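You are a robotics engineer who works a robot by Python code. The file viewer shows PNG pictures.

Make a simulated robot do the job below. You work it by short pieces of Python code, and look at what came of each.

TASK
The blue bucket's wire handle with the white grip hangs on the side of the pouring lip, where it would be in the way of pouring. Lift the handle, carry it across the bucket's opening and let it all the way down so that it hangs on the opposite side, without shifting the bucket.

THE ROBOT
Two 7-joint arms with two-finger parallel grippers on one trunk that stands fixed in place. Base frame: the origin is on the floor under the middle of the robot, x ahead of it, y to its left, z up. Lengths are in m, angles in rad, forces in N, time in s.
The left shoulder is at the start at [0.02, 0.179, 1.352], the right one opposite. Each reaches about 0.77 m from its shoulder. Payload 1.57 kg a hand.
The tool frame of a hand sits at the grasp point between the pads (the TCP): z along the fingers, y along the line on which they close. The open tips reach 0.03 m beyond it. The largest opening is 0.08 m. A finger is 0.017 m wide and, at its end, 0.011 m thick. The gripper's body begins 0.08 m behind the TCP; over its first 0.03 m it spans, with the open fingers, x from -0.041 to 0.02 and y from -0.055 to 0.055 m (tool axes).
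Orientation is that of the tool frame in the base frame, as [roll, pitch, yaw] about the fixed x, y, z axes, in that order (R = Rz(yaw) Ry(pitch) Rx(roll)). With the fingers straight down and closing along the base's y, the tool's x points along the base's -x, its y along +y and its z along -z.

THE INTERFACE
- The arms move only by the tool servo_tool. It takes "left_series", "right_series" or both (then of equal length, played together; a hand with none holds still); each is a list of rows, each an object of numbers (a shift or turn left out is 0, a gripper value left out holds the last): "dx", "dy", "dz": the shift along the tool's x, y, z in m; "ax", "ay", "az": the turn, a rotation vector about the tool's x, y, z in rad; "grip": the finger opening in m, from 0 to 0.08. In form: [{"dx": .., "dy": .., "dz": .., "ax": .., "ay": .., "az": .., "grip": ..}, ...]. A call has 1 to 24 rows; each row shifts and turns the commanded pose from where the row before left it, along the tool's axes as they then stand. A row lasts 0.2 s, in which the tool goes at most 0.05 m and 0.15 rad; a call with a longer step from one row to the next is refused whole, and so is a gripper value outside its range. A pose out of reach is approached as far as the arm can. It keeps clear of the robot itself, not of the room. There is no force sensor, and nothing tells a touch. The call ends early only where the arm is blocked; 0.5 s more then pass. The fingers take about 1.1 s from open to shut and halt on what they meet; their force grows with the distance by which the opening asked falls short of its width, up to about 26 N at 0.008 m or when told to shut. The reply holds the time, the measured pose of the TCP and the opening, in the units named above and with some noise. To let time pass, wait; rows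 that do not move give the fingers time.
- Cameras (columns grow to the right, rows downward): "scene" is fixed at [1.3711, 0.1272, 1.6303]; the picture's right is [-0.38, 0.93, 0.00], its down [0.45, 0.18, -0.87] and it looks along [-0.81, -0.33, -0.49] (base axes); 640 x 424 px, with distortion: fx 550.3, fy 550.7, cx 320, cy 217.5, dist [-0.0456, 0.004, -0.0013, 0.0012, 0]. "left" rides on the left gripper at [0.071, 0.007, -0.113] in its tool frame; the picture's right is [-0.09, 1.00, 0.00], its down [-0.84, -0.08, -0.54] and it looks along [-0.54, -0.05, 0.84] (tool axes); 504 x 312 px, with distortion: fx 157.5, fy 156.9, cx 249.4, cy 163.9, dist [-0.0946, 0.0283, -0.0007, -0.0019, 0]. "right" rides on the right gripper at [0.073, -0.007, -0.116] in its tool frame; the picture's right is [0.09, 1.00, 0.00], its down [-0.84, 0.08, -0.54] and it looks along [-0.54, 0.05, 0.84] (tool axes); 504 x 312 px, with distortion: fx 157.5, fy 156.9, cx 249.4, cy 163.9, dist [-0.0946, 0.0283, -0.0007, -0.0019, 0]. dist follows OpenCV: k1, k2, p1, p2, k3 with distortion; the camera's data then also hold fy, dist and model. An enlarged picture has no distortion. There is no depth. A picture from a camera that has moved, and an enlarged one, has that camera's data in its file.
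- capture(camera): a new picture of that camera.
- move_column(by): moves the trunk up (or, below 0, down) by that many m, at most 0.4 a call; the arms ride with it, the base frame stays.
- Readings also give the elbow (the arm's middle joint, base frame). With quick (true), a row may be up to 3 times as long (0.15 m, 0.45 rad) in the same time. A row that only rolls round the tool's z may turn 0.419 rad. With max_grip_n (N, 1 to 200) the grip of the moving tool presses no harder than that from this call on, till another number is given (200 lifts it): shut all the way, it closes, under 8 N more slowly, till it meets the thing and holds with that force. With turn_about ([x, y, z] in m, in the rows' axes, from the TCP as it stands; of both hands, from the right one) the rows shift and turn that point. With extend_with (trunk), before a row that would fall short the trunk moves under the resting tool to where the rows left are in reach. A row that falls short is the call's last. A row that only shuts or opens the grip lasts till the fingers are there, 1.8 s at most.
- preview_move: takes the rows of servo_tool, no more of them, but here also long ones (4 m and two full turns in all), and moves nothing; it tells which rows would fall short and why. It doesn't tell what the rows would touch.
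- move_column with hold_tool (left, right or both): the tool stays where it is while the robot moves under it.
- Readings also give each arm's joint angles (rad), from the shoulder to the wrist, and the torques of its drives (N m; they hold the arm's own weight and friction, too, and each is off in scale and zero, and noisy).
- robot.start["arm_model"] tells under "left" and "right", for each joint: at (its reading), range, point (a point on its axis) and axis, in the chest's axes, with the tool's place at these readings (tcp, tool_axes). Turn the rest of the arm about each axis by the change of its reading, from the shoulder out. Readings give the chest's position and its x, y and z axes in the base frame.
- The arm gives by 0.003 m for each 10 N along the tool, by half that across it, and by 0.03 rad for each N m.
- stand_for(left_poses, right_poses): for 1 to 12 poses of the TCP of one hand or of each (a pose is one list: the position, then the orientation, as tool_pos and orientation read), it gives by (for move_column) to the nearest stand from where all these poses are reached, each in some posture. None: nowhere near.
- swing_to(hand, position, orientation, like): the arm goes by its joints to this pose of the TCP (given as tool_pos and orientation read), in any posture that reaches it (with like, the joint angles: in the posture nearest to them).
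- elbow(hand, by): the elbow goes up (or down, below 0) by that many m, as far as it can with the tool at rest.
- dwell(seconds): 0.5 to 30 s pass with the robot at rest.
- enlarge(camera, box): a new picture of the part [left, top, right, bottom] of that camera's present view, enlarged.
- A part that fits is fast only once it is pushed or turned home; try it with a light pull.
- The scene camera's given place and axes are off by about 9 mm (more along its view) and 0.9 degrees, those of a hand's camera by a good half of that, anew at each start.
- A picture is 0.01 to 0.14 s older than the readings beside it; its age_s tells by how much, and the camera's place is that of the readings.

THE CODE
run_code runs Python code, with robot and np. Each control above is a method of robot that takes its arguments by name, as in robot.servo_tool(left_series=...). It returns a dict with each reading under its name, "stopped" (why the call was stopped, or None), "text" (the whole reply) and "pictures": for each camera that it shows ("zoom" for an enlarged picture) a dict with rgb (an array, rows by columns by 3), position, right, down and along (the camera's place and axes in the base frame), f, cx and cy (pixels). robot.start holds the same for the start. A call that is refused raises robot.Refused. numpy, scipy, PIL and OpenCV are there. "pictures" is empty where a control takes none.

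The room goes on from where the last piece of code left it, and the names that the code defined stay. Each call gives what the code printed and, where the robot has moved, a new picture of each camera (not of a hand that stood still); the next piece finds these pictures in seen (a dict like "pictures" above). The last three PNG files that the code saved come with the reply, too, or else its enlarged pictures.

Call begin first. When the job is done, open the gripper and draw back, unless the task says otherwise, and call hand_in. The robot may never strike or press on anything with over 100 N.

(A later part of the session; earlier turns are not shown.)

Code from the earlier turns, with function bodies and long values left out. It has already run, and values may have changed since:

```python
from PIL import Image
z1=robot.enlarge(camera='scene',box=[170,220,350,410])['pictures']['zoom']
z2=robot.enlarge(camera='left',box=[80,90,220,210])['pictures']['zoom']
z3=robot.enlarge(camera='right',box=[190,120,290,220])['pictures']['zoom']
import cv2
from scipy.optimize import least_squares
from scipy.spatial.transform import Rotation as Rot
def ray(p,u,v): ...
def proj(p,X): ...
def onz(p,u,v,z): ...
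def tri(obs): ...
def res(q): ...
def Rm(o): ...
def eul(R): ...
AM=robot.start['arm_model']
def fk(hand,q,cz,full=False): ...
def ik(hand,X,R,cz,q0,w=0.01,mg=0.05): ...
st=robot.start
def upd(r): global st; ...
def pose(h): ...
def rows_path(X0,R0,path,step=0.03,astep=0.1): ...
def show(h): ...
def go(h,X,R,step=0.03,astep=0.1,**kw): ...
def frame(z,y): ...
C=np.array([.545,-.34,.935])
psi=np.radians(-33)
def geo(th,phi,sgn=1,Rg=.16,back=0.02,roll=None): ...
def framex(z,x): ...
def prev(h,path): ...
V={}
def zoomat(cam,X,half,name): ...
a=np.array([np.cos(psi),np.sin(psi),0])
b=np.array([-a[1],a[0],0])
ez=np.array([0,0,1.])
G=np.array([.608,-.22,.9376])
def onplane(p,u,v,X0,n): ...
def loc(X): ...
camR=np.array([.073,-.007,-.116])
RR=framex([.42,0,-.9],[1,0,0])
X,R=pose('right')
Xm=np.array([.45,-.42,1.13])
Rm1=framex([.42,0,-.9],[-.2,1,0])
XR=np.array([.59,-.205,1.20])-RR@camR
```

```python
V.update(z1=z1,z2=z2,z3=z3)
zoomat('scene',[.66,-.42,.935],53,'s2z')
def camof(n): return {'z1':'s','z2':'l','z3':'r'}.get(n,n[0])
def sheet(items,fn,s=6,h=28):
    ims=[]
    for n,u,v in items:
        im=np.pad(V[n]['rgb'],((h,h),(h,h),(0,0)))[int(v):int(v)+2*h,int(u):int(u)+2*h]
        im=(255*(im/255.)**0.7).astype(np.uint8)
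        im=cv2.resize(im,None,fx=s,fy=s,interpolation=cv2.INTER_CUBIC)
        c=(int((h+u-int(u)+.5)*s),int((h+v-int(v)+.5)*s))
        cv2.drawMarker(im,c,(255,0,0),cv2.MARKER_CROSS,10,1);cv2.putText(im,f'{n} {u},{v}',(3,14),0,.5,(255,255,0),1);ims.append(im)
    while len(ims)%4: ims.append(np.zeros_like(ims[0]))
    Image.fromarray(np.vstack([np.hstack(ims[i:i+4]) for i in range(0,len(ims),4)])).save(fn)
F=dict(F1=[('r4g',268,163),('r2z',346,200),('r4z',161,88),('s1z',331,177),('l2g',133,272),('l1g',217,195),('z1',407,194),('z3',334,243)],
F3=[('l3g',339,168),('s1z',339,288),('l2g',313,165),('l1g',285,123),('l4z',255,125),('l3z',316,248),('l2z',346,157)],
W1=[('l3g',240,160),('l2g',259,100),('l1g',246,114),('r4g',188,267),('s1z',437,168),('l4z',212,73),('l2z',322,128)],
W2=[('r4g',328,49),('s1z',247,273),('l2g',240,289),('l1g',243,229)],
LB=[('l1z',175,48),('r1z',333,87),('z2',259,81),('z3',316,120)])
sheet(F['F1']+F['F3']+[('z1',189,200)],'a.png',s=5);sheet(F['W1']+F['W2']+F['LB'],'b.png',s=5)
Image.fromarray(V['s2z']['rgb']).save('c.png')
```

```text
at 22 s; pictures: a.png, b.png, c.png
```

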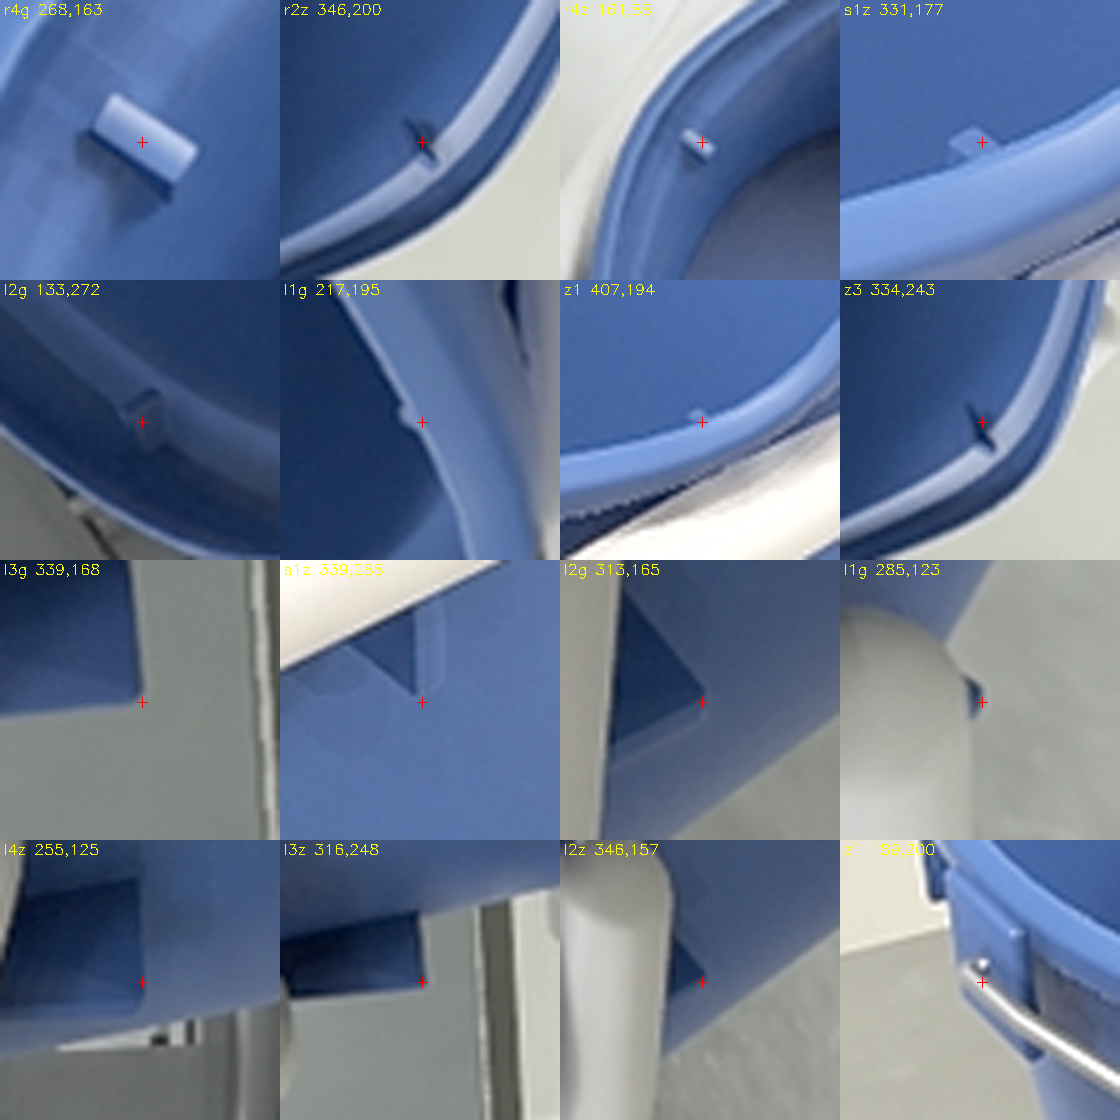

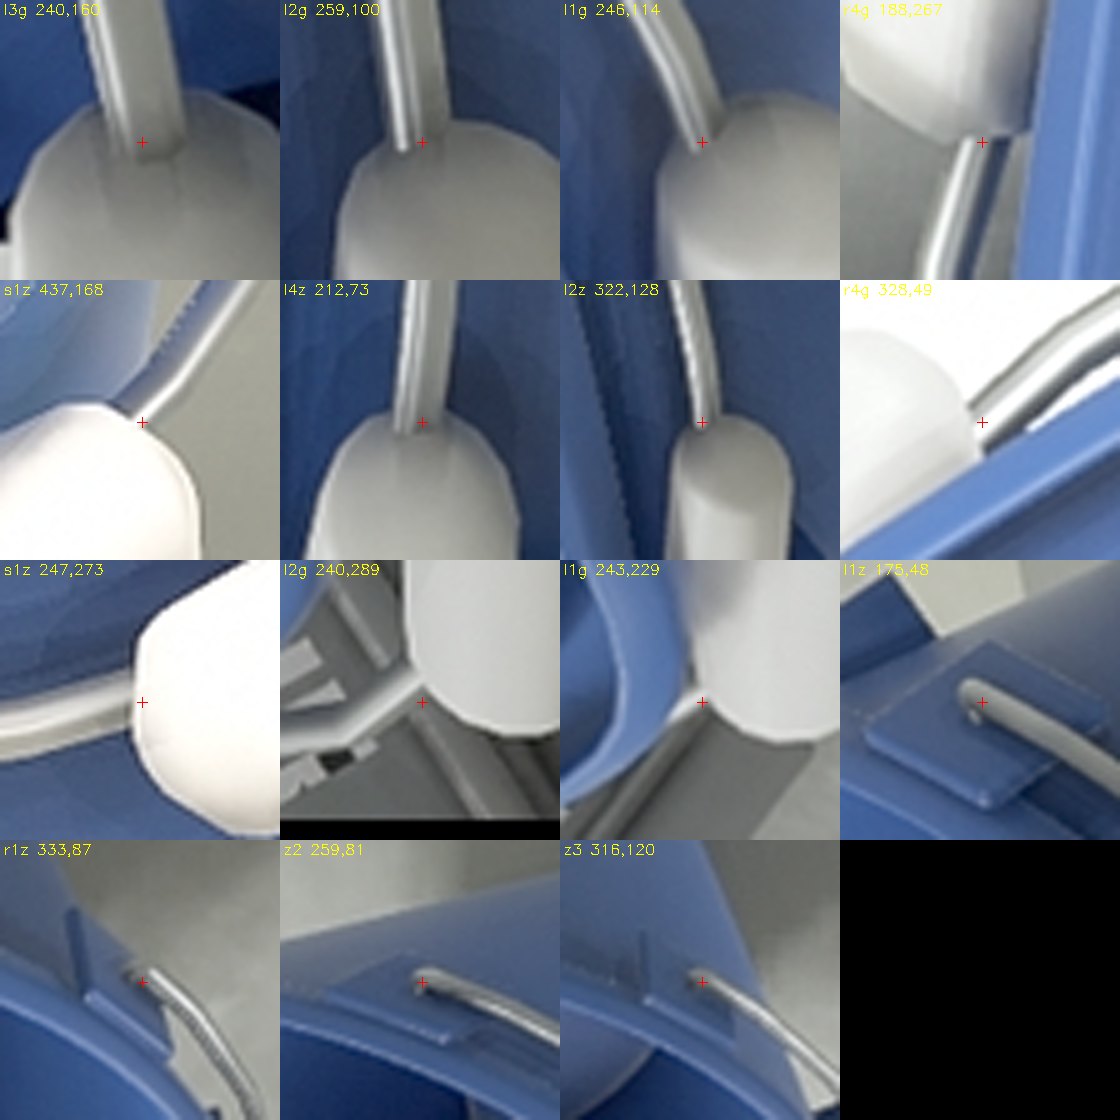

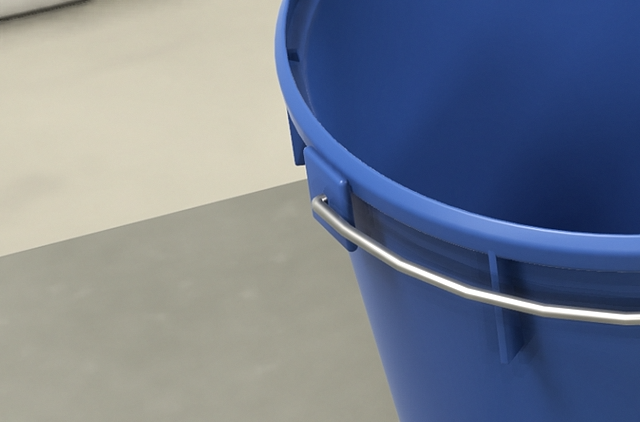

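```python
F=dict(F1=[('r4g',277,167),('r2z',344,197),('r4z',162.5,90.5),('s1z',327.5,176),('l2g',131,267),('l1g',213.5,191),('z1',405.5,192),('z3',332.5,240.5)],
F3=[('l3g',339,167),('s1z',341,286),('l2g',314,165),('l1g',285,122),('l4z',255,127),('l3z',316,249),('l2z',346,157)],
W1=[('l3g',241,161),('l2g',259,100.5),('l1g',247,112),('r4g',188.5,266),('s1z',436,166),('l4z',212,73),('l2z',323,128)],
W2=[('r4g',326,49),('s1z',245,274),('l2g',238,285),('l1g',243,228)],
LB=[('l1z',172.5,45.5),('r1z',334,85),('z2',259.5,80),('z3',315,118.5)],
LA=[('z1',186.5,198),('s2z',318,203)])
WP=[('s2z',400,263),('s2z',470,293),('s2z',548,311),('s2z',630,318),('s1z',10,285),('s1z',75,291),('s1z',155,290),('s1z',467,125),('s1z',484,82),('s1z',484,30),('z1',471,135),('z1',465,168),('z1',300,241),('z1',250,233),
('l1z',220,76),('l1z',258,109),('l1z',292,148),('l3g',212,5),('l3g',227,90),('l3z',227,5),('l3z',250,125),('l2g',243,5),('l2z',293,5),('l2z',313,75),('r4g',385,10),('r4g',179,305),('r1z',350,105),('r1z',359,130),('z3',343,145),('z3',360,180),('z2',300,101),('z2',335,127)]
# rim silhouette from the two top views
def sil(n,c0,r0,z0,angs):
    p=V[n];im=p['rgb'].astype(float);bl=(im[...,2]-im[...,0])/(im.sum(2)+30);out=[]
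    from scipy.ndimage import map_coordinates
    for t in angs:
        rr=np.linspace(r0-.015,r0+.025,160);uv=proj(p,np.c_[c0[0]+rr*np.cos(t),c0[1]+rr*np.sin(t),rr*0+z0])
        if uv.min()<2 or uv[:,0].max()>im.shape[1]-3 or uv[:,1].max()>im.shape[0]-3: continue
        s=map_coordinates(bl,[uv[:,1],uv[:,0]],order=1)
        if s[0]<.15 or s[-1]>.05: continue
        i=np.argmax(s<.09);out.append((n,*uv[i]))
    return out
A=np.radians
RP=sil('r4z',C,.137,.963,psi+A(np.r_[-215:30:8]))+sil('r2z',C,.137,.963,psi+A(np.r_[-150:30:8]))+sil('z1',C,.137,.963,psi+A(np.r_[-140:-50:10]))+sil('r1z',C,.137,.963,psi+A(np.r_[-60:30:10]))
print(len(RP))
def corr(p,e):
    Rc=np.stack([p['right'],p['down'],p['along']],1);R2=Rc@Rot.from_rotvec(e[3:]).as_matrix()
    q=dict(p);q.update(position=np.array(p['position'])+Rc@e[:3],right=R2[:,0],down=R2[:,1],along=R2[:,2]);return q
names='cx cy psi zh th Ra Rb wl wb f1b f1z f3b f3z Rr'.split()
x0=np.r_[.545,-.34,psi,.94,0,.143,.143,.042,.137,.125,.955,.138,.911,.137,np.zeros(18)]
def model(x):
    m=dict(zip(names,x));aa=np.array([np.cos(m['psi']),np.sin(m['psi']),0]);bb=np.array([-aa[1],aa[0],0]);c=np.array([m['cx'],m['cy'],0]);h=c+ez*m['zh'];r=bb*np.cos(m['th'])+ez*np.sin(m['th'])
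    P=dict(F1=c+bb*m['f1b']+ez*m['f1z'],F3=c+bb*m['f3b']+ez*m['f3z'],W1=h-aa*m['wl']+r*m['wb'],W2=h+aa*m['wl']+r*m['wb'],LA=h+aa*m['Ra'],LB=h-aa*m['Ra'])
    t=np.linspace(0,np.pi,400)[:,None];W=h+aa*m['Ra']*np.cos(t)+r*m['Rb']*np.sin(t)
    E={k:x[14+6*i:20+6*i] for i,k in enumerate('slr')}
    return m,P,W,E
def dcurve(uv,pt):
    i=min(max(np.argmin(((uv-pt)**2).sum(1)),0),len(uv)-2);t=uv[i+1]-uv[i];t/=np.linalg.norm(t);d=pt-uv[i];return d[0]*t[1]-d[1]*t[0]
def res(x):
    m,P,W,E=model(x);cs={n:corr(p,E[camof(n)]) for n,p in V.items() if p is not None};r=[]
    for k,l in F.items():
        for n,u,v in l: r+=list((proj(cs[n],P[k])[0]-[u,v])/cs[n]['f']*np.linalg.norm(P[k]-cs[n]['position'])/.001)
    for n,u,v in WP: r.append(dcurve(proj(cs[n],W),np.array([u,v]))/cs[n]['f']*np.linalg.norm(G-cs[n]['position'])/.001)
    for n,u,v in RP:
        X=onz(cs[n],u,v,.964);r.append((np.hypot(X[0]-m['cx'],X[1]-m['cy'])-m['Rr'])/.002)
    for k,s in zip('slr',(1,.55,.55)): r+=list(E[k][:3]/(.0055*s))+list(E[k][3:]/(.009*s))
    return np.array(r)
s=least_squares(res,x0,loss='soft_l1');m,P,W,E=model(s.x);print({k:round(v,4) for k,v in m.items()},np.degrees(m['psi']));print({k:v.round(4) for k,v in E.items()});print(s.fun.round(1))
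print(dict(zip(names,np.sqrt(np.diag(np.linalg.inv(s.jac.T@s.jac))).round(4))))
```

```text
52
{'cx': np.float64(0.5485), 'cy': np.float64(-0.3414), 'psi': np.float64(-0.4905), 'zh': np.float64(0.9472), 'th': np.float64(-0.047), 'Ra': np.float64(0.1456), 'Rb': np.float64(0.1436), 'wl': np.float64(0.0441), 'wb': np.float64(0.1376), 'f1b': np.float64(0.1307), 'f1z': np.float64(0.958), 'f3b': np.float64(0.1358), 'f3z': np.float64(0.9092), 'Rr': np.float64(0.1399)} -28.10147316140626
{'s': array([-0.0016, -0.0002, -0.0042, -0.0058,  0.005 ,  0.0076]), 'l': array([ 0.0008,  0.0012, -0.0159, -0.0071,  0.0136, -0.0033]), 'r': array([-0.0022, -0.0022, -0.0094,  0.0025,  0.0042, -0.0015])}
[  0.1   0.2  -0.6   5.6   0.5  -0.2   0.2   0.   31.8 -27.6  -0.1   2.
   0.4   0.5  -1.9   9.4  -0.7   0.6  -0.6  -0.2  -0.3  -0.8  -0.6   0.1
   0.1   0.8   0.1   0.3   1.   -1.4  -0.9   1.6   0.1  -1.5   0.2   1.2
  -0.9   0.6  -1.7   2.7  -1.1  -0.1   0.6  -0.9   0.6  -0.2  -0.1  -0.3
   4.3  -5.4   3.1  -3.    1.4   1.4  -2.8  -1.   -1.1   1.4   0.2   0.1
  -0.1   0.6  -0.7   0.3   0.4  -0.2  -0.3  -0.2  -0.2  -0.2  -0.8  -0.3
  -0.2   1.    1.7   0.5  -0.4   0.3  -0.1  -0.    0.9  -0.   -0.   -0.3
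  -0.7  -0.6   0.4   0.2  -0.   -0.2   0.6  -0.4   3.5   1.    0.   -2.3
   0.7   0.6  -0.   -0.5  -0.1  -4.9  -0.1   0.1   0.    0.2   0.1   0.1
   0.2   0.1   0.2   0.    0.   -0.1  -0.4  -0.3   0.1  -0.1  -0.1   0.
  -0.    0.   -0.   -0.1  -0.1  -0.   -0.   -0.1  -0.    0.    0.1  -0.5
  -0.2  -0.    0.1   0.1   0.3   0.1  -0.   -0.2   0.   -0.   -0.1  -8.8
   0.3   0.2   1.    0.9  -0.3  -0.   -0.8  -0.6   0.6   0.8   0.3   0.4
  -5.3  -1.4   2.8  -0.7  -0.7  -0.7  -3.1   0.5   0.9  -0.3]
{'cx': np.float64(0.0008), 'cy': np.float64(0.0006), 'psi': np.float64(0.0044), 'zh': np.float64(0.001), 'th': np.float64(0.0073), 'Ra': np.float64(0.0007), 'Rb': np.float64(0.0012), 'wl': np.float64(0.0006), 'wb': np.float64(0.0009), 'f1b': np.float64(0.001), 'f1z': np.float64(0.0013), 'f3b': np.float64(0.0009), 'f3z': np.float64(0.0009), 'Rr': np.float64(0.0011)}
at 22 s; pictures: none, as the robot has not moved
```

```python
F['F1']=[o for o in F['F1'] if o[0] not in('l2g','r2z','z3')]
F['W2']=[o for o in F['W2'] if o[0] in('r4g','s1z')]
s=least_squares(res,s.x,loss='cauchy');m,P,W,E=model(s.x);print({k:round(float(v),4) for k,v in m.items()},np.degrees(m['psi']));print({k:v.round(4) for k,v in E.items()});print(s.fun.round(1)[:100])
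def fingerpts(h,w=None):
    X,R=pose(h);w=st[h+'_width'] if w is None else w
    return np.array([X+R@[x,sg*(w/2+y),.03] for sg in(-1,1) for x,y in((.0085,0),(.0085,.011),(-.0085,.011),(-.0085,0))])
ims=[]
for h in('left','right'):
    z=robot.enlarge(camera=h,box=[180,110,330,203])['pictures']['zoom'];V[h[0]+'f']=z;im=cv2.resize(z['rgb'],None,fx=2,fy=2,interpolation=cv2.INTER_CUBIC)
    for p,col in((z,(255,0,0)),(corr(z,E[h[0]]),(0,255,0))):
        uv=(proj(p,fingerpts(h))*2+.5).astype(np.int32)
        cv2.polylines(im,[uv[:4],uv[4:]],True,col,1)
    ims.append(im)
Image.fromarray(np.vstack(ims)).save('a.png')
```

```text
{'cx': 0.5494, 'cy': -0.3415, 'psi': -0.4893, 'zh': 0.9475, 'th': -0.0566, 'Ra': 0.1461, 'Rb': 0.1427, 'wl': 0.0433, 'wb': 0.1368, 'f1b': 0.1298, 'f1z': 0.9574, 'f3b': 0.1357, 'f3z': 0.9089, 'Rr': 0.1391} -28.03555387385204
{'s': array([-0.0019, -0.0009, -0.0045, -0.0068,  0.0043,  0.0049]), 'l': array([ 0.0012,  0.0009, -0.0168, -0.0107,  0.012 , -0.0014]), 'r': array([-0.0006, -0.0023, -0.0084,  0.0028,  0.0019, -0.0056])}
[ 0.1  0.2  0.6 -0.2 -0.1  0.1 -0.   0.7  0.1  0.6 -0.7  0.5 -0.4 -0.1
 -0.3 -0.7 -0.2 -0.5 -0.3  0.7  0.2  0.2  1.  -1.3  0.   0.8  0.2 -1.2
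  0.3  0.4 -0.6 -0.1 -2.5  3.4 -0.8 -0.3  0.7 -0.6  0.2  0.6  0.3 -0.4
  1.3  2.1 -2.8 -0.5 -0.4  1.3 -0.   1.  -0.4  0.1 -1.  -0.2  0.4 -0.1
 -0.1 -0.  -0.1 -0.1 -0.7 -0.2 -0.   1.3  1.9  0.6 -0.2  0.3 -0.2  0.3
  1.5 -0.1 -0.2 -0.2  0.  -0.5  0.2  0.3 -0.   0.   0.2 -0.9  2.5 -0.1
  0.9 -1.2  0.6  0.5 -0.1 -0.5 -0.2 -4.9 -0.2 -0.  -0.1  0.1 -0.  -0.
  0.1  0. ]
at 22 s; pictures: a.png
```

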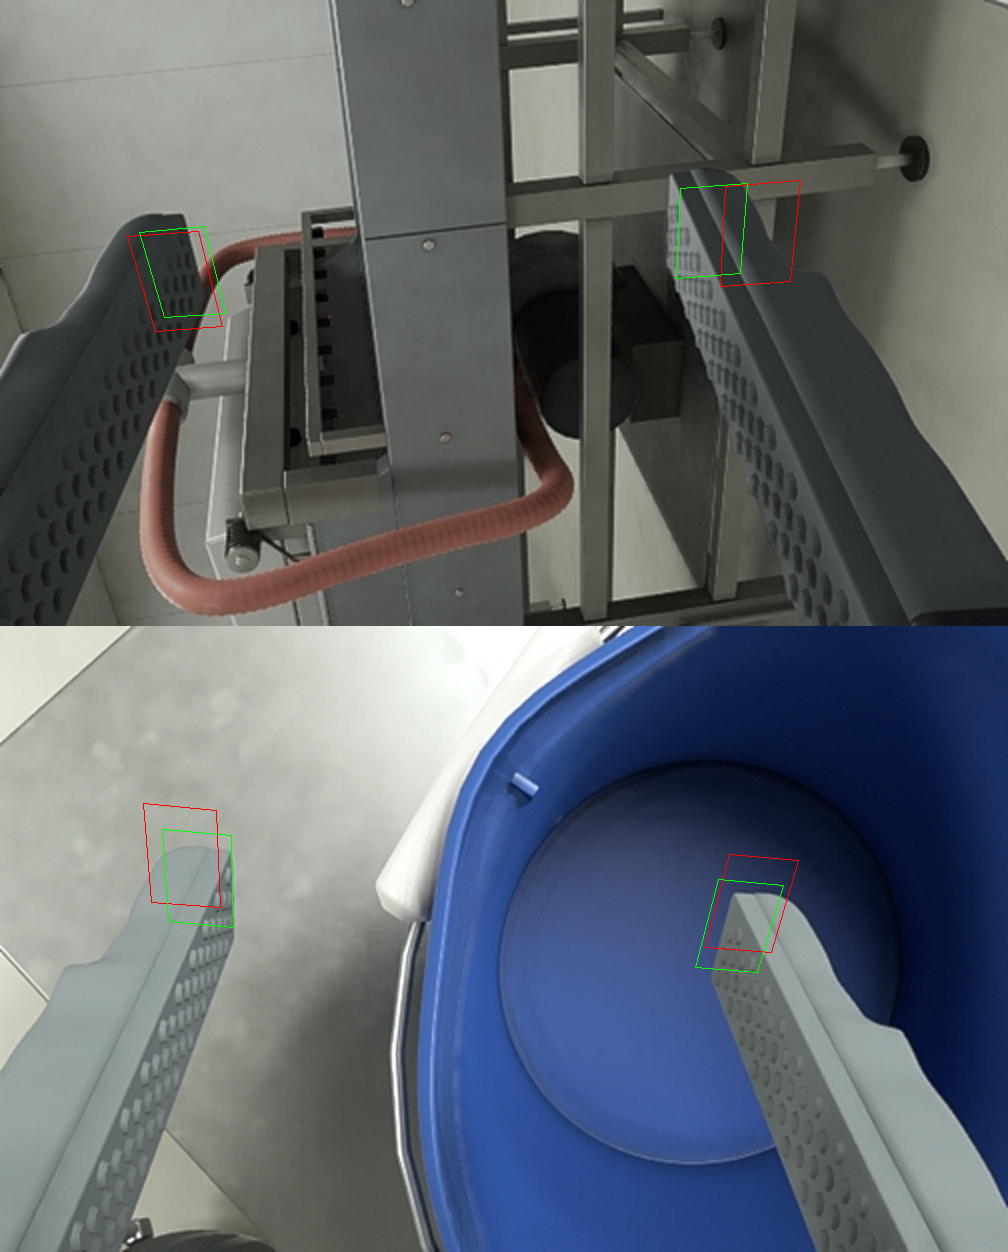

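```python
FT=[]
for h,obs in(('left',[(-1,.0072,184,214),(1,.0072,670,175),(1,-.0072,668,262)]),('right',[(-1,.0072,231,226),(1,.0072,734,268),(-1,-.0072,234,302),(1,-.0072,714,342)])):
    X,R=pose(h)
    for sg,x,u,v in obs: FT.append((h[0]+'f',X+R@[x,sg*.04,.03],np.array([(u-.5)/2,(v-.5)/2])))
def res2(x):
    r=list(res(x));E=model(x)[3]
    for n,X,uv in FT:
        p=corr(V[n],E[n[0]]);r+=list((proj(p,X)[0]-uv)/p['f']*.16/.0007)
    return np.array(r)
s=least_squares(res2,s.x,loss='cauchy');m,P,W,E=model(s.x);print({k:round(float(v),4) for k,v in m.items()},np.degrees(m['psi']));print({k:v.round(4) for k,v in E.items()});print(s.fun.round(1)[:60],s.fun.round(1)[-14:])
psi=m['psi'];a=np.array([np.cos(psi),np.sin(psi),0]);b=np.array([-a[1],a[0],0]);C=np.array([m['cx'],m['cy'],m['zh']])
def cv(n): return corr(V[n],E[camof(n)])
from scipy.ndimage import map_coordinates
def ortho(n,org,e1,e2,r1,r2,sc=5000):
    g1,g2=np.meshgrid(np.arange(r1[0],r1[1],1/sc),np.arange(r2[1],r2[0],-1/sc))
    uv=proj(cv(n),org+g1.reshape(-1,1)*e1+g2.reshape(-1,1)*e2).astype(np.float32)
    im=cv2.remap(V[n]['rgb'],uv[:,0].reshape(g1.shape),uv[:,1].reshape(g1.shape),cv2.INTER_CUBIC)
    for t in np.arange(np.ceil(r1[0]*100),r1[1]*100):
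        x=int((t/100-r1[0])*sc);im[::4,x]=(255,0,0);cv2.putText(im,str(int(t)),(x+2,12),0,.4,(255,0,0),1)
    for t in np.arange(np.floor(r2[1]*100),r2[0]*100,-1):
        y=min(int((r2[1]-t/100)*sc),im.shape[0]-1);im[y,::4]=(255,0,0);cv2.putText(im,str(int(t)),(2,y-2),0,.4,(255,0,0),1)
    return im
c0=C*[1,1,0]
Image.fromarray(np.vstack([ortho('rf',c0+ez*z,a,b,(-.13,.06),(.07,.165)) for z in(.964,.940)])).save('a.png')
Image.fromarray(np.hstack([ortho('l3g',c0+a*t,b,ez,(.10,.18),(.895,.985),6000) for t in(0,-.04)])).save('b.png')
```

```text
{'cx': 0.5498, 'cy': -0.341, 'psi': -0.4916, 'zh': 0.9463, 'th': -0.0578, 'Ra': 0.1453, 'Rb': 0.1427, 'wl': 0.0432, 'wb': 0.1369, 'f1b': 0.13, 'f1z': 0.9563, 'f3b': 0.1361, 'f3z': 0.9076, 'Rr': 0.1377} -28.16457790962333
{'s': array([-0.0018,  0.0018, -0.0033, -0.0059,  0.005 ,  0.0075]), 'l': array([ 0.0032,  0.0039, -0.0154, -0.0023,  0.0103, -0.0019]), 'r': array([-0.0018, -0.0043, -0.0062, -0.    ,  0.0051, -0.0027])}
[-0.   0.2  0.4 -0.2 -0.2  0.1 -0.2  0.5  0.1  0.6 -0.9  0.3 -0.3  0.3
 -0.2 -0.8 -0.  -0.7 -0.7  1.9 -0.1  0.   1.2 -1.4 -0.3 -0.1  0.1 -1.8
  0.2 -0.3 -0.7 -0.1 -2.8  3.6 -1.2  0.3  0.7 -1.2  0.1  0.6  0.2 -0.2
  2.5  2.2 -2.1 -0.2 -0.   2.7 -0.2  1.7 -0.   0.1 -0.6 -0.2  0.2 -0.2
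 -0.1  0.1 -0.1  0. ] [ 2.1  2.1  0.3  2.2  0.2  0.1  0.2 -0.3 -2.2 -0.1  0.   0.2 -2.1  0. ]
at 22 s; pictures: a.png, b.png
```

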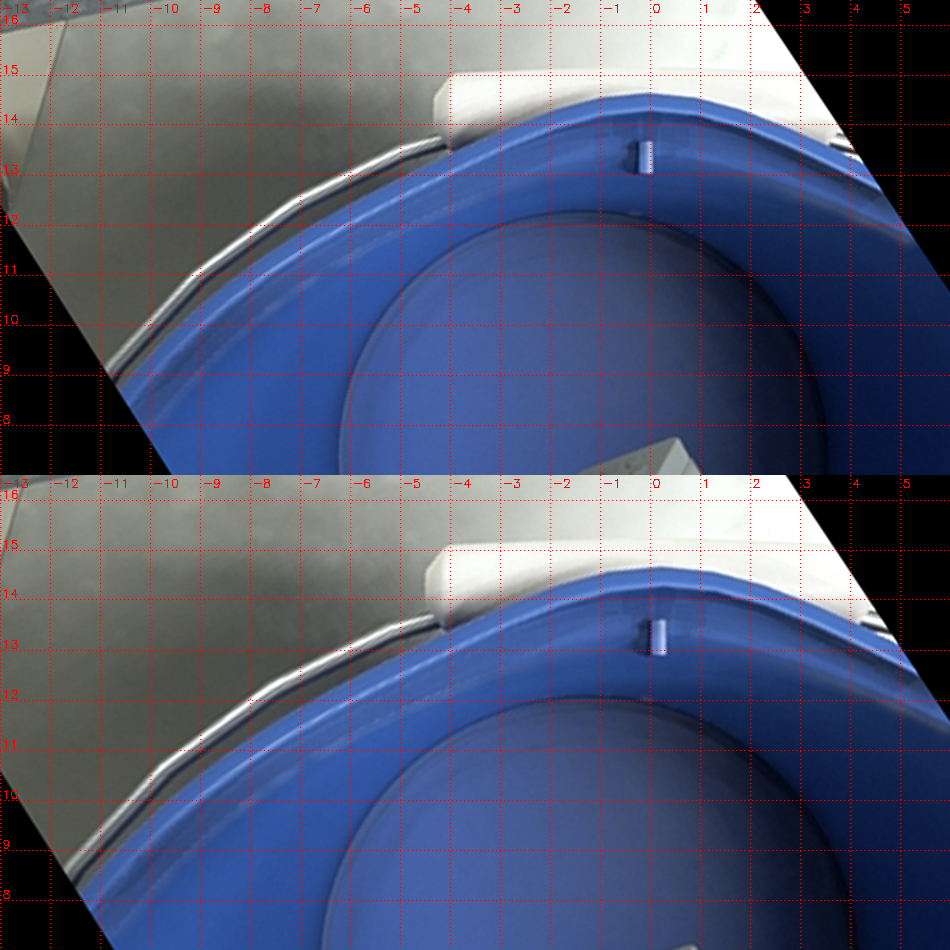

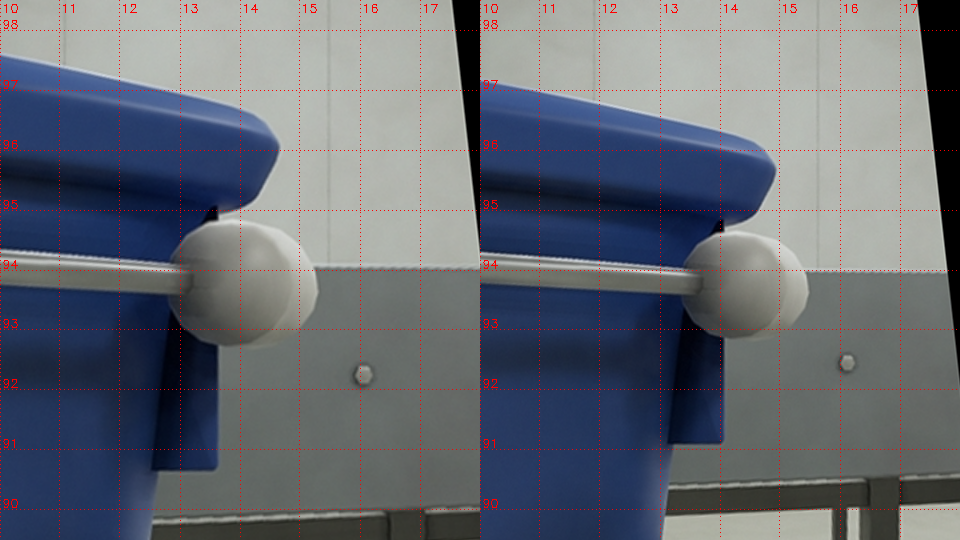

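```python
def hp(th,phi,sgn,ta=-.031,tr=.144,tt=0.):
    # pose with the centre of the fingertip edge at (ta along hinge, tr radial, tt tangential)
    th=A(th);phi=A(phi);r=b*np.cos(th)+ez*np.sin(th);t=-b*np.sin(th)+ez*np.cos(th)
    zt=np.cos(phi)*a-np.sin(phi)*r;xt=sgn*(np.sin(phi)*a+np.cos(phi)*r)
    return C+ta*a+tr*r+tt*t-.03*zt,np.stack([xt,np.cross(zt,xt),zt],1)
def iksw(X,R,cz,q0,sw,h='right'):
    # sw: elbow swivel, 0 = straight down, +90 = out to the right
    rg=np.array(AM[h]['range'])
    def f(q):
        x,r,Pj=fk(h,q,cz,True);u=Pj[5]-Pj[1];u/=np.linalg.norm(u);d=-ez+u*u[2];d/=np.linalg.norm(d);o=np.cross(u,ez);o/=np.linalg.norm(o)
        e=Pj[3]-Pj[1]
        return np.r_[(x-X)*5,Rot.from_matrix(r@R.T).as_rotvec(),.1*(np.arctan2(e@o,e@d)-A(sw))]
    s=least_squares(f,q0,max_nfev=40);return s.x,np.linalg.norm(s.fun)
for cz in(1.03,):
  for sw in(30,60,90):
    q=np.array([1.1,0,-.8,.5,-2.4,1.7,0]);print('cz',cz,'sw',sw)
    for th in(-3.5,20,45,70,90,115,140,165,185,200):
        q,e=iksw(*hp(th,43,1),cz,q,sw);print(th,q.round(2),round(e,3),fk('right',q,cz,True)[2][3].round(2))
```

```text
cz 1.03 sw 30
-3.5 [ 1.08 -0.18 -0.68  0.72 -4.27  1.82 -0.2 ] 0.0 [ 0.28 -0.11  0.92]
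20 [ 1.21 -0.12 -0.61  0.98 -4.03  1.94 -0.17] 0.0 [ 0.3  -0.13  0.95]
45 [ 1.33  0.02 -0.51  1.25 -3.73  2.08 -0.06] 0.0 [ 0.31 -0.17  0.98]
70 [ 1.4   0.26 -0.42  1.5  -3.28  2.2   0.2 ] 0.0 [ 0.3  -0.24  1.01]
90 [ 1.4   0.54 -0.35  1.67 -2.79  2.18  0.54] 0.0 [ 0.27 -0.32  1.01]
115 [ 1.16  0.92 -0.13  1.81 -2.25  1.89  0.89] 0.0 [ 0.2  -0.41  0.98]
140 [ 0.48  1.04  0.46  1.87 -1.93  1.48  0.99] 0.0 [ 0.11 -0.44  0.92]
165 [ 0.03  0.84  0.79  1.83 -1.66  1.11  0.89] 0.0 [ 0.05 -0.41  0.85]
185 [-0.08  0.65  0.78  1.73 -1.36  0.89  0.68] 0.0 [ 0.02 -0.37  0.81]
200 [-0.1   0.53  0.7   1.62 -1.04  0.78  0.44] 0.0 [ 0.02 -0.34  0.79]
cz 1.03 sw 60
-3.5 [ 1.22 -0.07 -1.16  0.72 -3.74  1.96 -0.07] 0.0 [ 0.29 -0.13  0.94]
20 [ 1.38  0.03 -1.07  0.98 -3.47  2.08  0.06] 0.0 [ 0.31 -0.16  0.99]
45 [ 1.52  0.24 -0.97  1.25 -3.12  2.17  0.3 ] 0.0 [ 0.31 -0.22  1.03]
70 [ 1.63  0.53 -0.91  1.5  -2.65  2.14  0.64] 0.0 [ 0.28 -0.31  1.06]
90 [ 1.68  0.85 -0.91  1.67 -2.27  1.95  0.91] 0.0 [ 0.23 -0.38  1.07]
115 [ 1.56  1.28 -0.84  1.81 -1.92  1.52  1.1 ] 0.0 [ 0.13 -0.45  1.05]
140 [ 2.95  1.76 -2.37  1.87 -1.67  1.06  1.09] 0.0 [ 0.03 -0.47  0.99]
165 [ 2.64  2.03 -2.24  1.83 -1.33  0.69  0.85] 0.0 [-0.02 -0.45  0.93]
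185 [ 2.7   2.21 -2.46  1.73 -0.8   0.53  0.39] 0.0 [-0.03 -0.42  0.88]
200 [ 2.78  2.31 -2.66  1.62 -0.29  0.53 -0.06] 0.0 [-0.02 -0.4   0.85]
cz 1.03 sw 90
-3.5 [ 1.39 -0.04 -1.64  0.72 -3.17  2.02  0.13] 0.0 [ 0.3  -0.14  0.98]
20 [ 1.61  0.1  -1.56  0.98 -2.87  2.09  0.35] 0.0 [ 0.31 -0.18  1.04]
45 [ 1.81  0.33 -1.49  1.25 -2.51  2.07  0.65] 0.0 [ 0.3  -0.25  1.1 ]
70 [ 2.02  0.65 -1.53  1.5  -2.15  1.89  0.94] 0.0 [ 0.24 -0.33  1.14]
90 [ 2.26  0.94 -1.74  1.67 -1.89  1.6   1.11] 0.0 [ 0.17 -0.4   1.15]
115 [ 2.91  1.23 -2.49  1.81 -1.63  1.1   1.19] 0.0 [ 0.07 -0.45  1.14]
140 [ 3.93  1.3  -3.71  1.87 -1.35  0.62  1.06] 0.0 [-0.01 -0.46  1.09]
165 [ 4.74  1.27 -4.74  1.83 -0.56  0.33  0.33] 0.0 [-0.04 -0.47  1.03]
185 [ 5.28  1.22 -5.46  1.73  0.33  0.42 -0.51] 0.0 [-0.04 -0.46  0.97]
200 [ 5.66  1.17 -5.95  1.62  0.67  0.61 -0.78] 0.0 [-0.02 -0.45  0.93]
at 22 s; pictures: none, as the robot has not moved
```

```python
def phif(th): return np.interp(th,[20,45,115,150],[43,28,28,55])
for cz in(1.06,):
  for sw in(20,45):
    q=np.array([1.1,0,-.8,.5,-1.1,-1.7,0]);print('cz',cz,'sw',sw)
    for th in(-3.5,20,45,70,90,115,140,165,185,200):
        q,e=iksw(*hp(th,phif(th),-1),cz,q,sw);print(th,q.round(2),round(e,3),fk('right',q,cz,True)[2][3].round(2))
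X,R=pose('left');XLp=np.array([.50,.30,1.15]);RLp=framex([.85,-.35,-.4],R[:,0])
prev('left',[(XLp,RLp)]);go('left',XLp,RLp)
X,R=pose('right');go('right',[.50,-.20,1.25],R)
```

```text
cz 1.06 sw 20
-3.5 [ 1.03 -0.24 -0.54  0.63 -1.29 -1.74 -0.12] 0.0 [ 0.27 -0.1   0.94]
20 [ 1.1  -0.18 -0.48  0.99 -1.05 -1.86 -0.16] 0.0 [ 0.29 -0.11  0.95]
45 [ 1.    0.01 -0.4   1.65 -0.76 -1.85 -0.19] 0.0 [ 0.28 -0.17  0.92]
70 [ 1.07  0.19 -0.27  1.86 -0.41 -1.99  0.05] 0.0 [ 0.28 -0.23  0.95]
90 [ 1.05  0.41 -0.13  2.01 -0.02 -2.02  0.36] 0.0 [ 0.27 -0.29  0.95]
115 [ 0.81  0.68  0.16  2.12  0.47 -1.83  0.78] 0.0 [ 0.2  -0.37  0.93]
140 [ 0.53  0.89  0.52  1.83  1.16 -1.61  0.86] 0.0 [ 0.13 -0.41  0.92]
165 [ 0.23  0.79  0.77  1.57  1.59 -1.4   0.64] 0.0 [ 0.08 -0.4   0.88]
185 [ 0.12  0.63  0.8   1.41  1.88 -1.26  0.43] 0.0 [ 0.07 -0.37  0.84]
200 [ 0.11  0.54  0.74  1.24  2.14 -1.22  0.24] 0.0 [ 0.07 -0.34  0.82]
cz 1.06 sw 45
-3.5 [ 1.12 -0.15 -0.94  0.63 -0.86 -1.87 -0.05] 0.0 [ 0.28 -0.11  0.95]
20 [ 1.23 -0.02 -0.86  0.99 -0.62 -2.01 -0.01] 0.0 [ 0.3  -0.15  0.98]
45 [ 1.16  0.27 -0.74  1.65 -0.37 -2.03  0.11] 0.0 [ 0.29 -0.24  0.97]
70 [ 1.22  0.5  -0.6   1.86  0.01 -2.06  0.44] 0.0 [ 0.28 -0.3   0.99]
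90 [ 1.17  0.75 -0.46  2.01  0.37 -1.96  0.77] 0.0 [ 0.23 -0.37  1.  ]
115 [ 0.78  1.05 -0.06  2.12  0.71 -1.61  1.11] 0.0 [ 0.14 -0.43  0.98]
140 [ 0.21  1.18  0.52  1.83  1.4  -1.27  0.96] 0.0 [ 0.06 -0.45  0.97]
165 [-0.09  1.02  0.7   1.57  1.91 -1.08  0.58] 0.0 [ 0.03 -0.44  0.92]
185 [-0.12  0.84  0.62  1.41  2.27 -1.    0.27] 0.0 [ 0.02 -0.41  0.88]
200 [-0.06  0.74  0.47  1.24  2.58 -1.03  0.03] 0.0 [ 0.03 -0.38  0.85]
5 every row is in reach
err [ 0.0006  0.0012 -0.0006] [-0.006 -0.001 -0.003]
left [0.5006, 0.3012, 1.1494] [-1.982, 0.132, -2.024] w 0.0799 q [0.771, 1.461, -0.677, 1.951, 1.435, -0.529, 1.534] el [0.0694, 0.4643, 1.2015] cz 1.2205 stop None
err [ 0.      0.0013 -0.0017] [-0.003 -0.001 -0.005]
right [0.5, -0.1987, 1.2483] [-3.135, -0.442, -0.003] w 0.0799 q [1.777, 0.719, -1.11, 1.517, -1.766, 1.855, 0.731] el [0.2497, -0.355, 1.2844] cz 1.2249 stop None
at 27 s; pictures: scene, right, left
```

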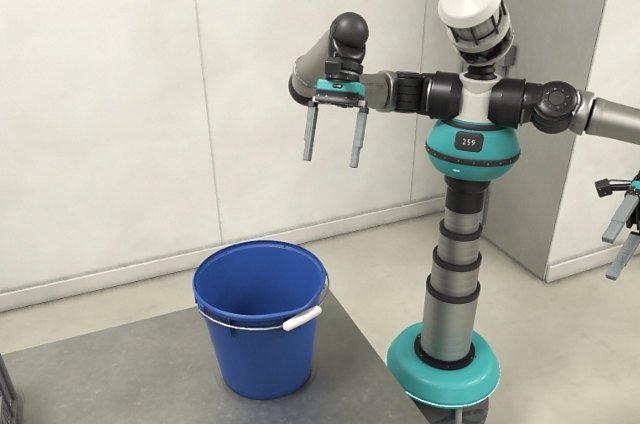

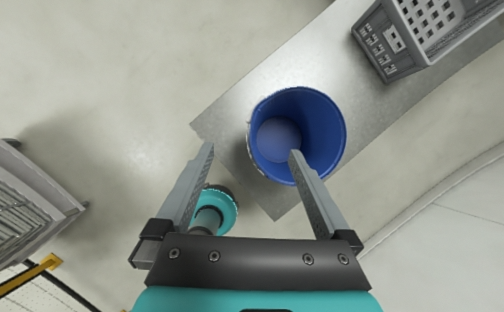

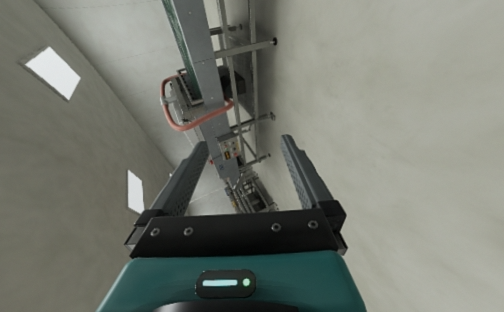

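```python
X,R=hp(-3.5,43,-1);X=X-0.05*R[:,2]-0.03*a+[0,0,.28]
q,e=iksw(X,R,1.225,np.array([1.1,0,-.8,.8,-1.1,-1.7,0]),40);print(X,q.round(2),e)
upd(robot.swing_to(hand='right',position=X.tolist(),orientation=eul(R),like=q.tolist()));show('right');print(st['text'][:300])
```

```text
[ 0.53796085 -0.10988895  1.2141514 ] [ 1.18 -0.21 -0.85  0.95 -1.06 -2.06 -0.45] 1.1152048252605198e-12
right [0.5379, -0.1098, 1.2142] [-1.531, -0.046, -2.812] w 0.0799 q [1.957, -0.281, -2.478, 0.96, 1.178, -2.007, 0.443] el [0.2821, -0.0833, 1.3038] cz 1.2201 stop None
time_s: 33.0
left_tool_pos: [0.5008, 0.3014, 1.1498]
left_orientation: [-1.982, 0.133, -2.024]
left_width: 0.0799
left_joint angles: [0.815, 1.466, -0.726, 1.95, 1.438, -0.522, 1.536]
left_joint torques: [8.98, 8.98, 8.23, -0.98, -0.11, 0.55, 0.01]
left_elbow: [0.0707, 0.4694, 1.2011]
right_tool_pos
at 33 s; pictures: scene, right
```

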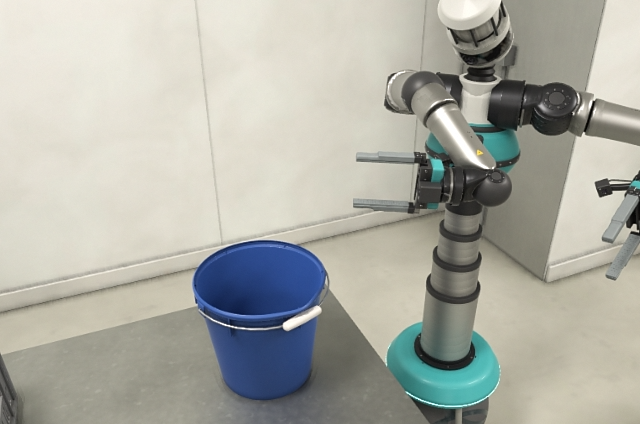

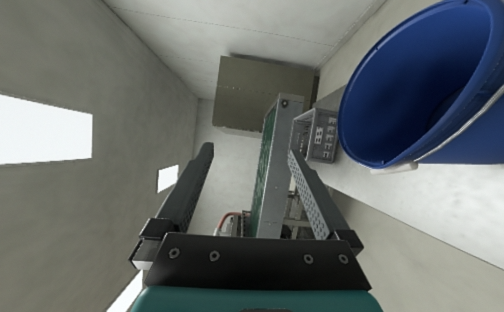

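```python
X,_=pose('right');_,R=hp(-3.5,26,-1)
go('right',X+[0.03,0,0],R)
upd(robot.elbow(hand='right',by=-0.2));show('right')
```

```text
err [0.0006 0.0009 0.0008] [ 0.002 -0.002 -0.005]
right [0.5685, -0.1089, 1.215] [-1.544, -0.052, -2.522] w 0.0799 q [2.044, -0.152, -2.416, 1.237, 1.012, -1.826, 0.515] el [0.2821, -0.1199, 1.3309] cz 1.2214 stop None
right [0.5671, -0.1107, 1.2142] [-1.543, -0.057, -2.515] w 0.0799 q [1.862, 0.0, -2.089, 1.251, 0.616, -2.005, 0.339] el [0.3012, -0.1545, 1.2896] cz 1.2221 stop None
at 35 s; pictures: scene, right
```

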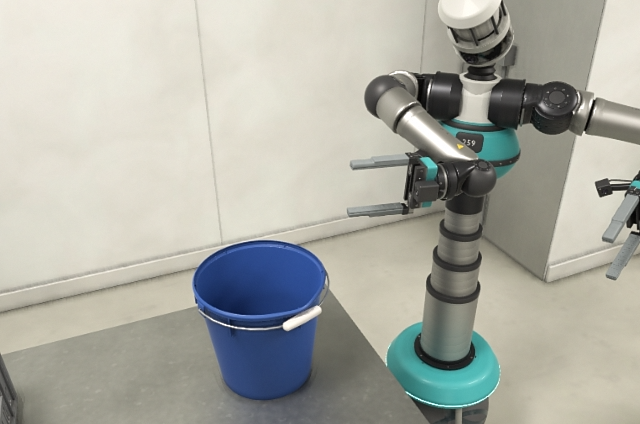

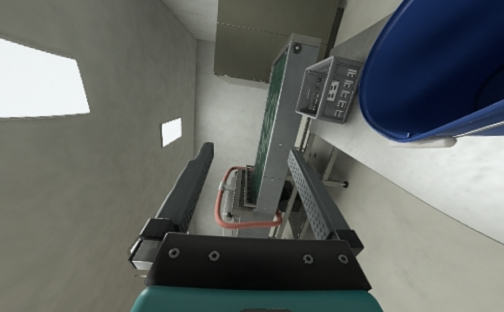

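```python
X,_=pose('right');_,R=hp(-3.5,5,-1)
go('right',X+[0.05,0.02,0],R)
upd(robot.elbow(hand='right',by=-0.25));show('right')
upd(robot.move_column(by=-0.16));show('right');show('left')
```

```text
err [0.0016 0.0007 0.0005] [-0.001 -0.003 -0.005]
right [0.6187, -0.09, 1.2147] [-1.563, -0.06, -2.155] w 0.0799 q [1.894, 0.108, -2.096, 1.365, 0.476, -1.663, 0.323] el [0.3008, -0.1865, 1.3015] cz 1.2221 stop None
right [0.619, -0.0904, 1.2143] [-1.564, -0.06, -2.147] w 0.0799 q [0.892, -0.23, -0.44, 1.372, -1.072, -1.279, -0.775] el [0.2552, -0.1019, 1.0666] cz 1.2219 stop None
right [0.6192, -0.0906, 1.0555] [-1.564, -0.059, -2.149] w 0.0799 q [0.89, -0.23, -0.442, 1.372, -1.073, -1.279, -0.77] el [0.2552, -0.0997, 0.9068] cz 1.0628 stop None
left [0.5016, 0.3023, 0.9905] [-1.98, 0.133, -2.024] w 0.0799 q [0.764, 1.461, -0.675, 1.951, 1.429, -0.522, 1.536] el [0.0686, 0.4681, 1.0431] cz 1.0628 stop None
at 42 s; pictures: scene, right, left
```

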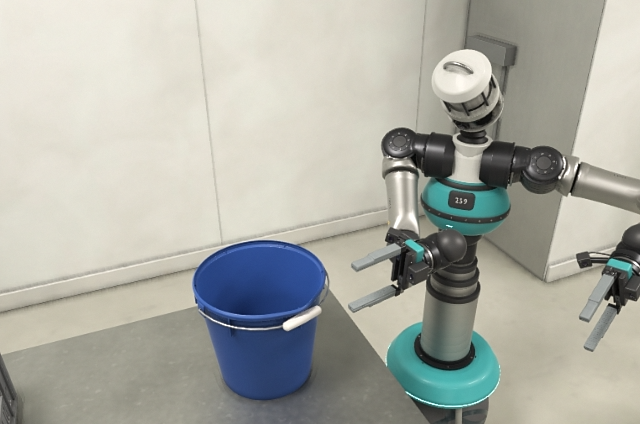

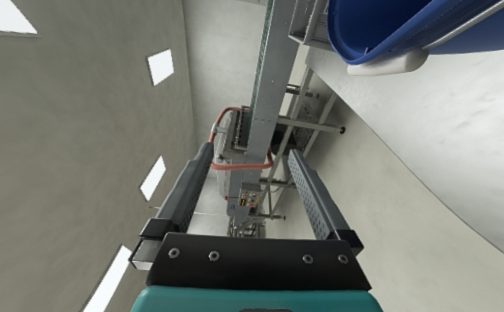

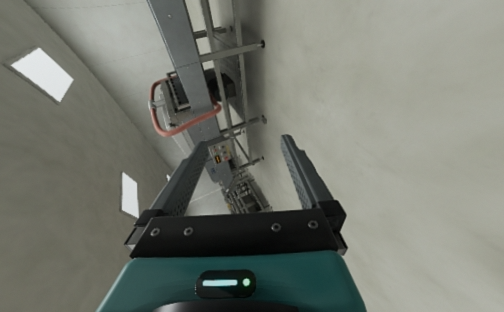

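```python
TH0=-3.5
X,R=hp(TH0,43,-1);Xp=X-0.03*R[:,2]
prev('right',[(Xp+[0,0.02,.04],R),(Xp,R)])
go('right',Xp+[0,0.02,.04],R);go('right',Xp,R,step=.015)
upd(robot.servo_tool(right_series=[dict(grip=0.026)]));show('right')
def phif(th): return np.interp(th,[20,45,115,150],[43,22,22,55])
prev('right',[hp(t,phif(t),-1) for t in[TH0]+list(range(8,200,12))])
zoomat('right',C-.035*a+.1425*b-.009*ez,62,'r5g');zoomat('scene',C-.035*a+.1425*b,53,'s5g')
```

```text
4 every row is in reach
err [-0.0017  0.0021 -0.0003] [-0.001 -0.002 -0.006]
right [0.5692, -0.1209, 0.9747] [-1.527, -0.043, -2.82] w 0.0799 q [1.127, -0.374, -0.492, 0.511, -1.34, -1.81, -0.134] el [0.2732, -0.0595, 0.9732] cz 1.062 stop None
err [ 0.0009 -0.0008 -0.0015] [ 0.003 -0.002  0.001]
right [0.5718, -0.1438, 0.9335] [-1.531, -0.042, -2.813] w 0.0799 q [1.044, -0.321, -0.499, 0.543, -1.339, -1.77, -0.073] el [0.2691, -0.075, 0.9461] cz 1.062 stop None
right [0.5718, -0.1438, 0.9336] [-1.531, -0.042, -2.813] w 0.026 q [1.044, -0.321, -0.499, 0.543, -1.339, -1.77, -0.073] el [0.2691, -0.075, 0.9461] cz 1.062 stop None
22 every row is in reach
at 46 s; pictures: scene, right, 085_zoom.png, 087_zoom.png
```

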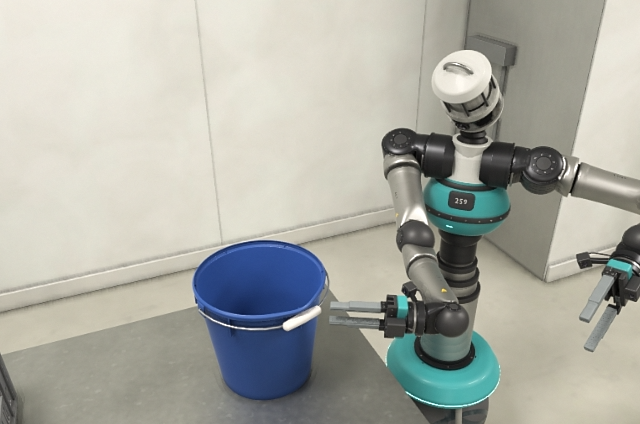

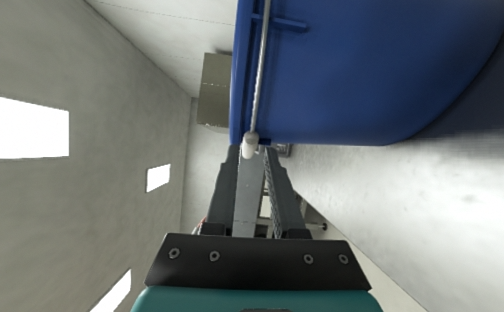

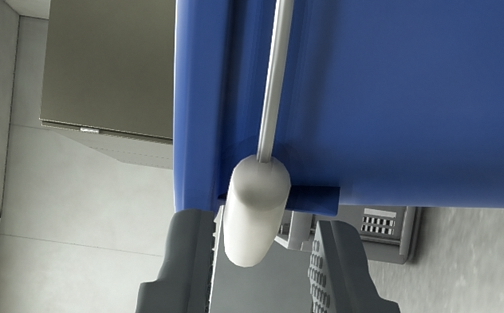

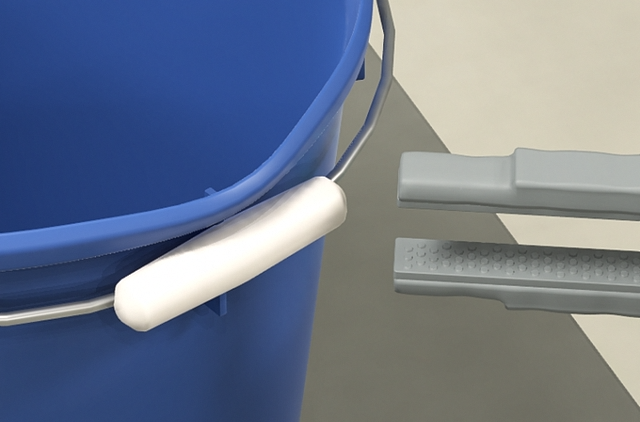

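```python
def tips(w=None,X=None,R=None):
    if X is None: X,R=pose('right')
    w=st['right_width'] if w is None else w
    return [np.array([X+R@[x,sg*(w/2+y),.03] for x,y in((.0075,0),(.0075,.011),(-.0075,.011),(-.0075,0))]) for sg in(-1,1)]
def overlay(n,th,sc=2):
    p=cv(n);im=cv2.resize(V[n]['rgb'],None,fx=sc,fy=sc,interpolation=cv2.INTER_CUBIC)
    def pl(Pts,col,cl=False): cv2.polylines(im,[np.round(proj(p,Pts)*sc+(sc-1)/2).astype(np.int32)],cl,col,1)
    for T in tips(): pl(T,(0,255,0),True)
    r=b*np.cos(A(th))+ez*np.sin(A(th));tg=np.cross(a,r);t=np.linspace(0,2*np.pi,40)[:,None]
    for s_ in(-.04,.04): pl(C+s_*a+.1425*r+.009*(r*np.cos(t)+tg*np.sin(t)),(255,0,0))
    t=np.linspace(0,np.pi,60)[:,None];pl(C+a*m['Ra']*np.cos(t)+r*m['Rb']*np.sin(t),(255,0,0))
    t=np.linspace(0,2*np.pi,120)[:,None];pl(c0+ez*.963+.138*(a*np.cos(t)+b*np.sin(t)),(255,255,0))
    return im
Image.fromarray(overlay('r5g',TH0)).save('a.png');Image.fromarray(overlay('s5g',TH0)).save('b.png')
def loc(X): X=np.array(X)-c0;return np.array([X@a,X@b,X@ez]).T
print([loc(T).round(4) for T in tips()])
```

```text
[array([[-0.0568,  0.1591,  0.9481],
       [-0.0568,  0.1598,  0.9591],
       [-0.0466,  0.1707,  0.9584],
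       [-0.0466,  0.1701,  0.9475]]), array([[-0.0568,  0.1576,  0.9221],
       [-0.0568,  0.157 ,  0.9111],
       [-0.0466,  0.1679,  0.9105],
       [-0.0466,  0.1686,  0.9215]])]
at 46 s; pictures: a.png, b.png
```

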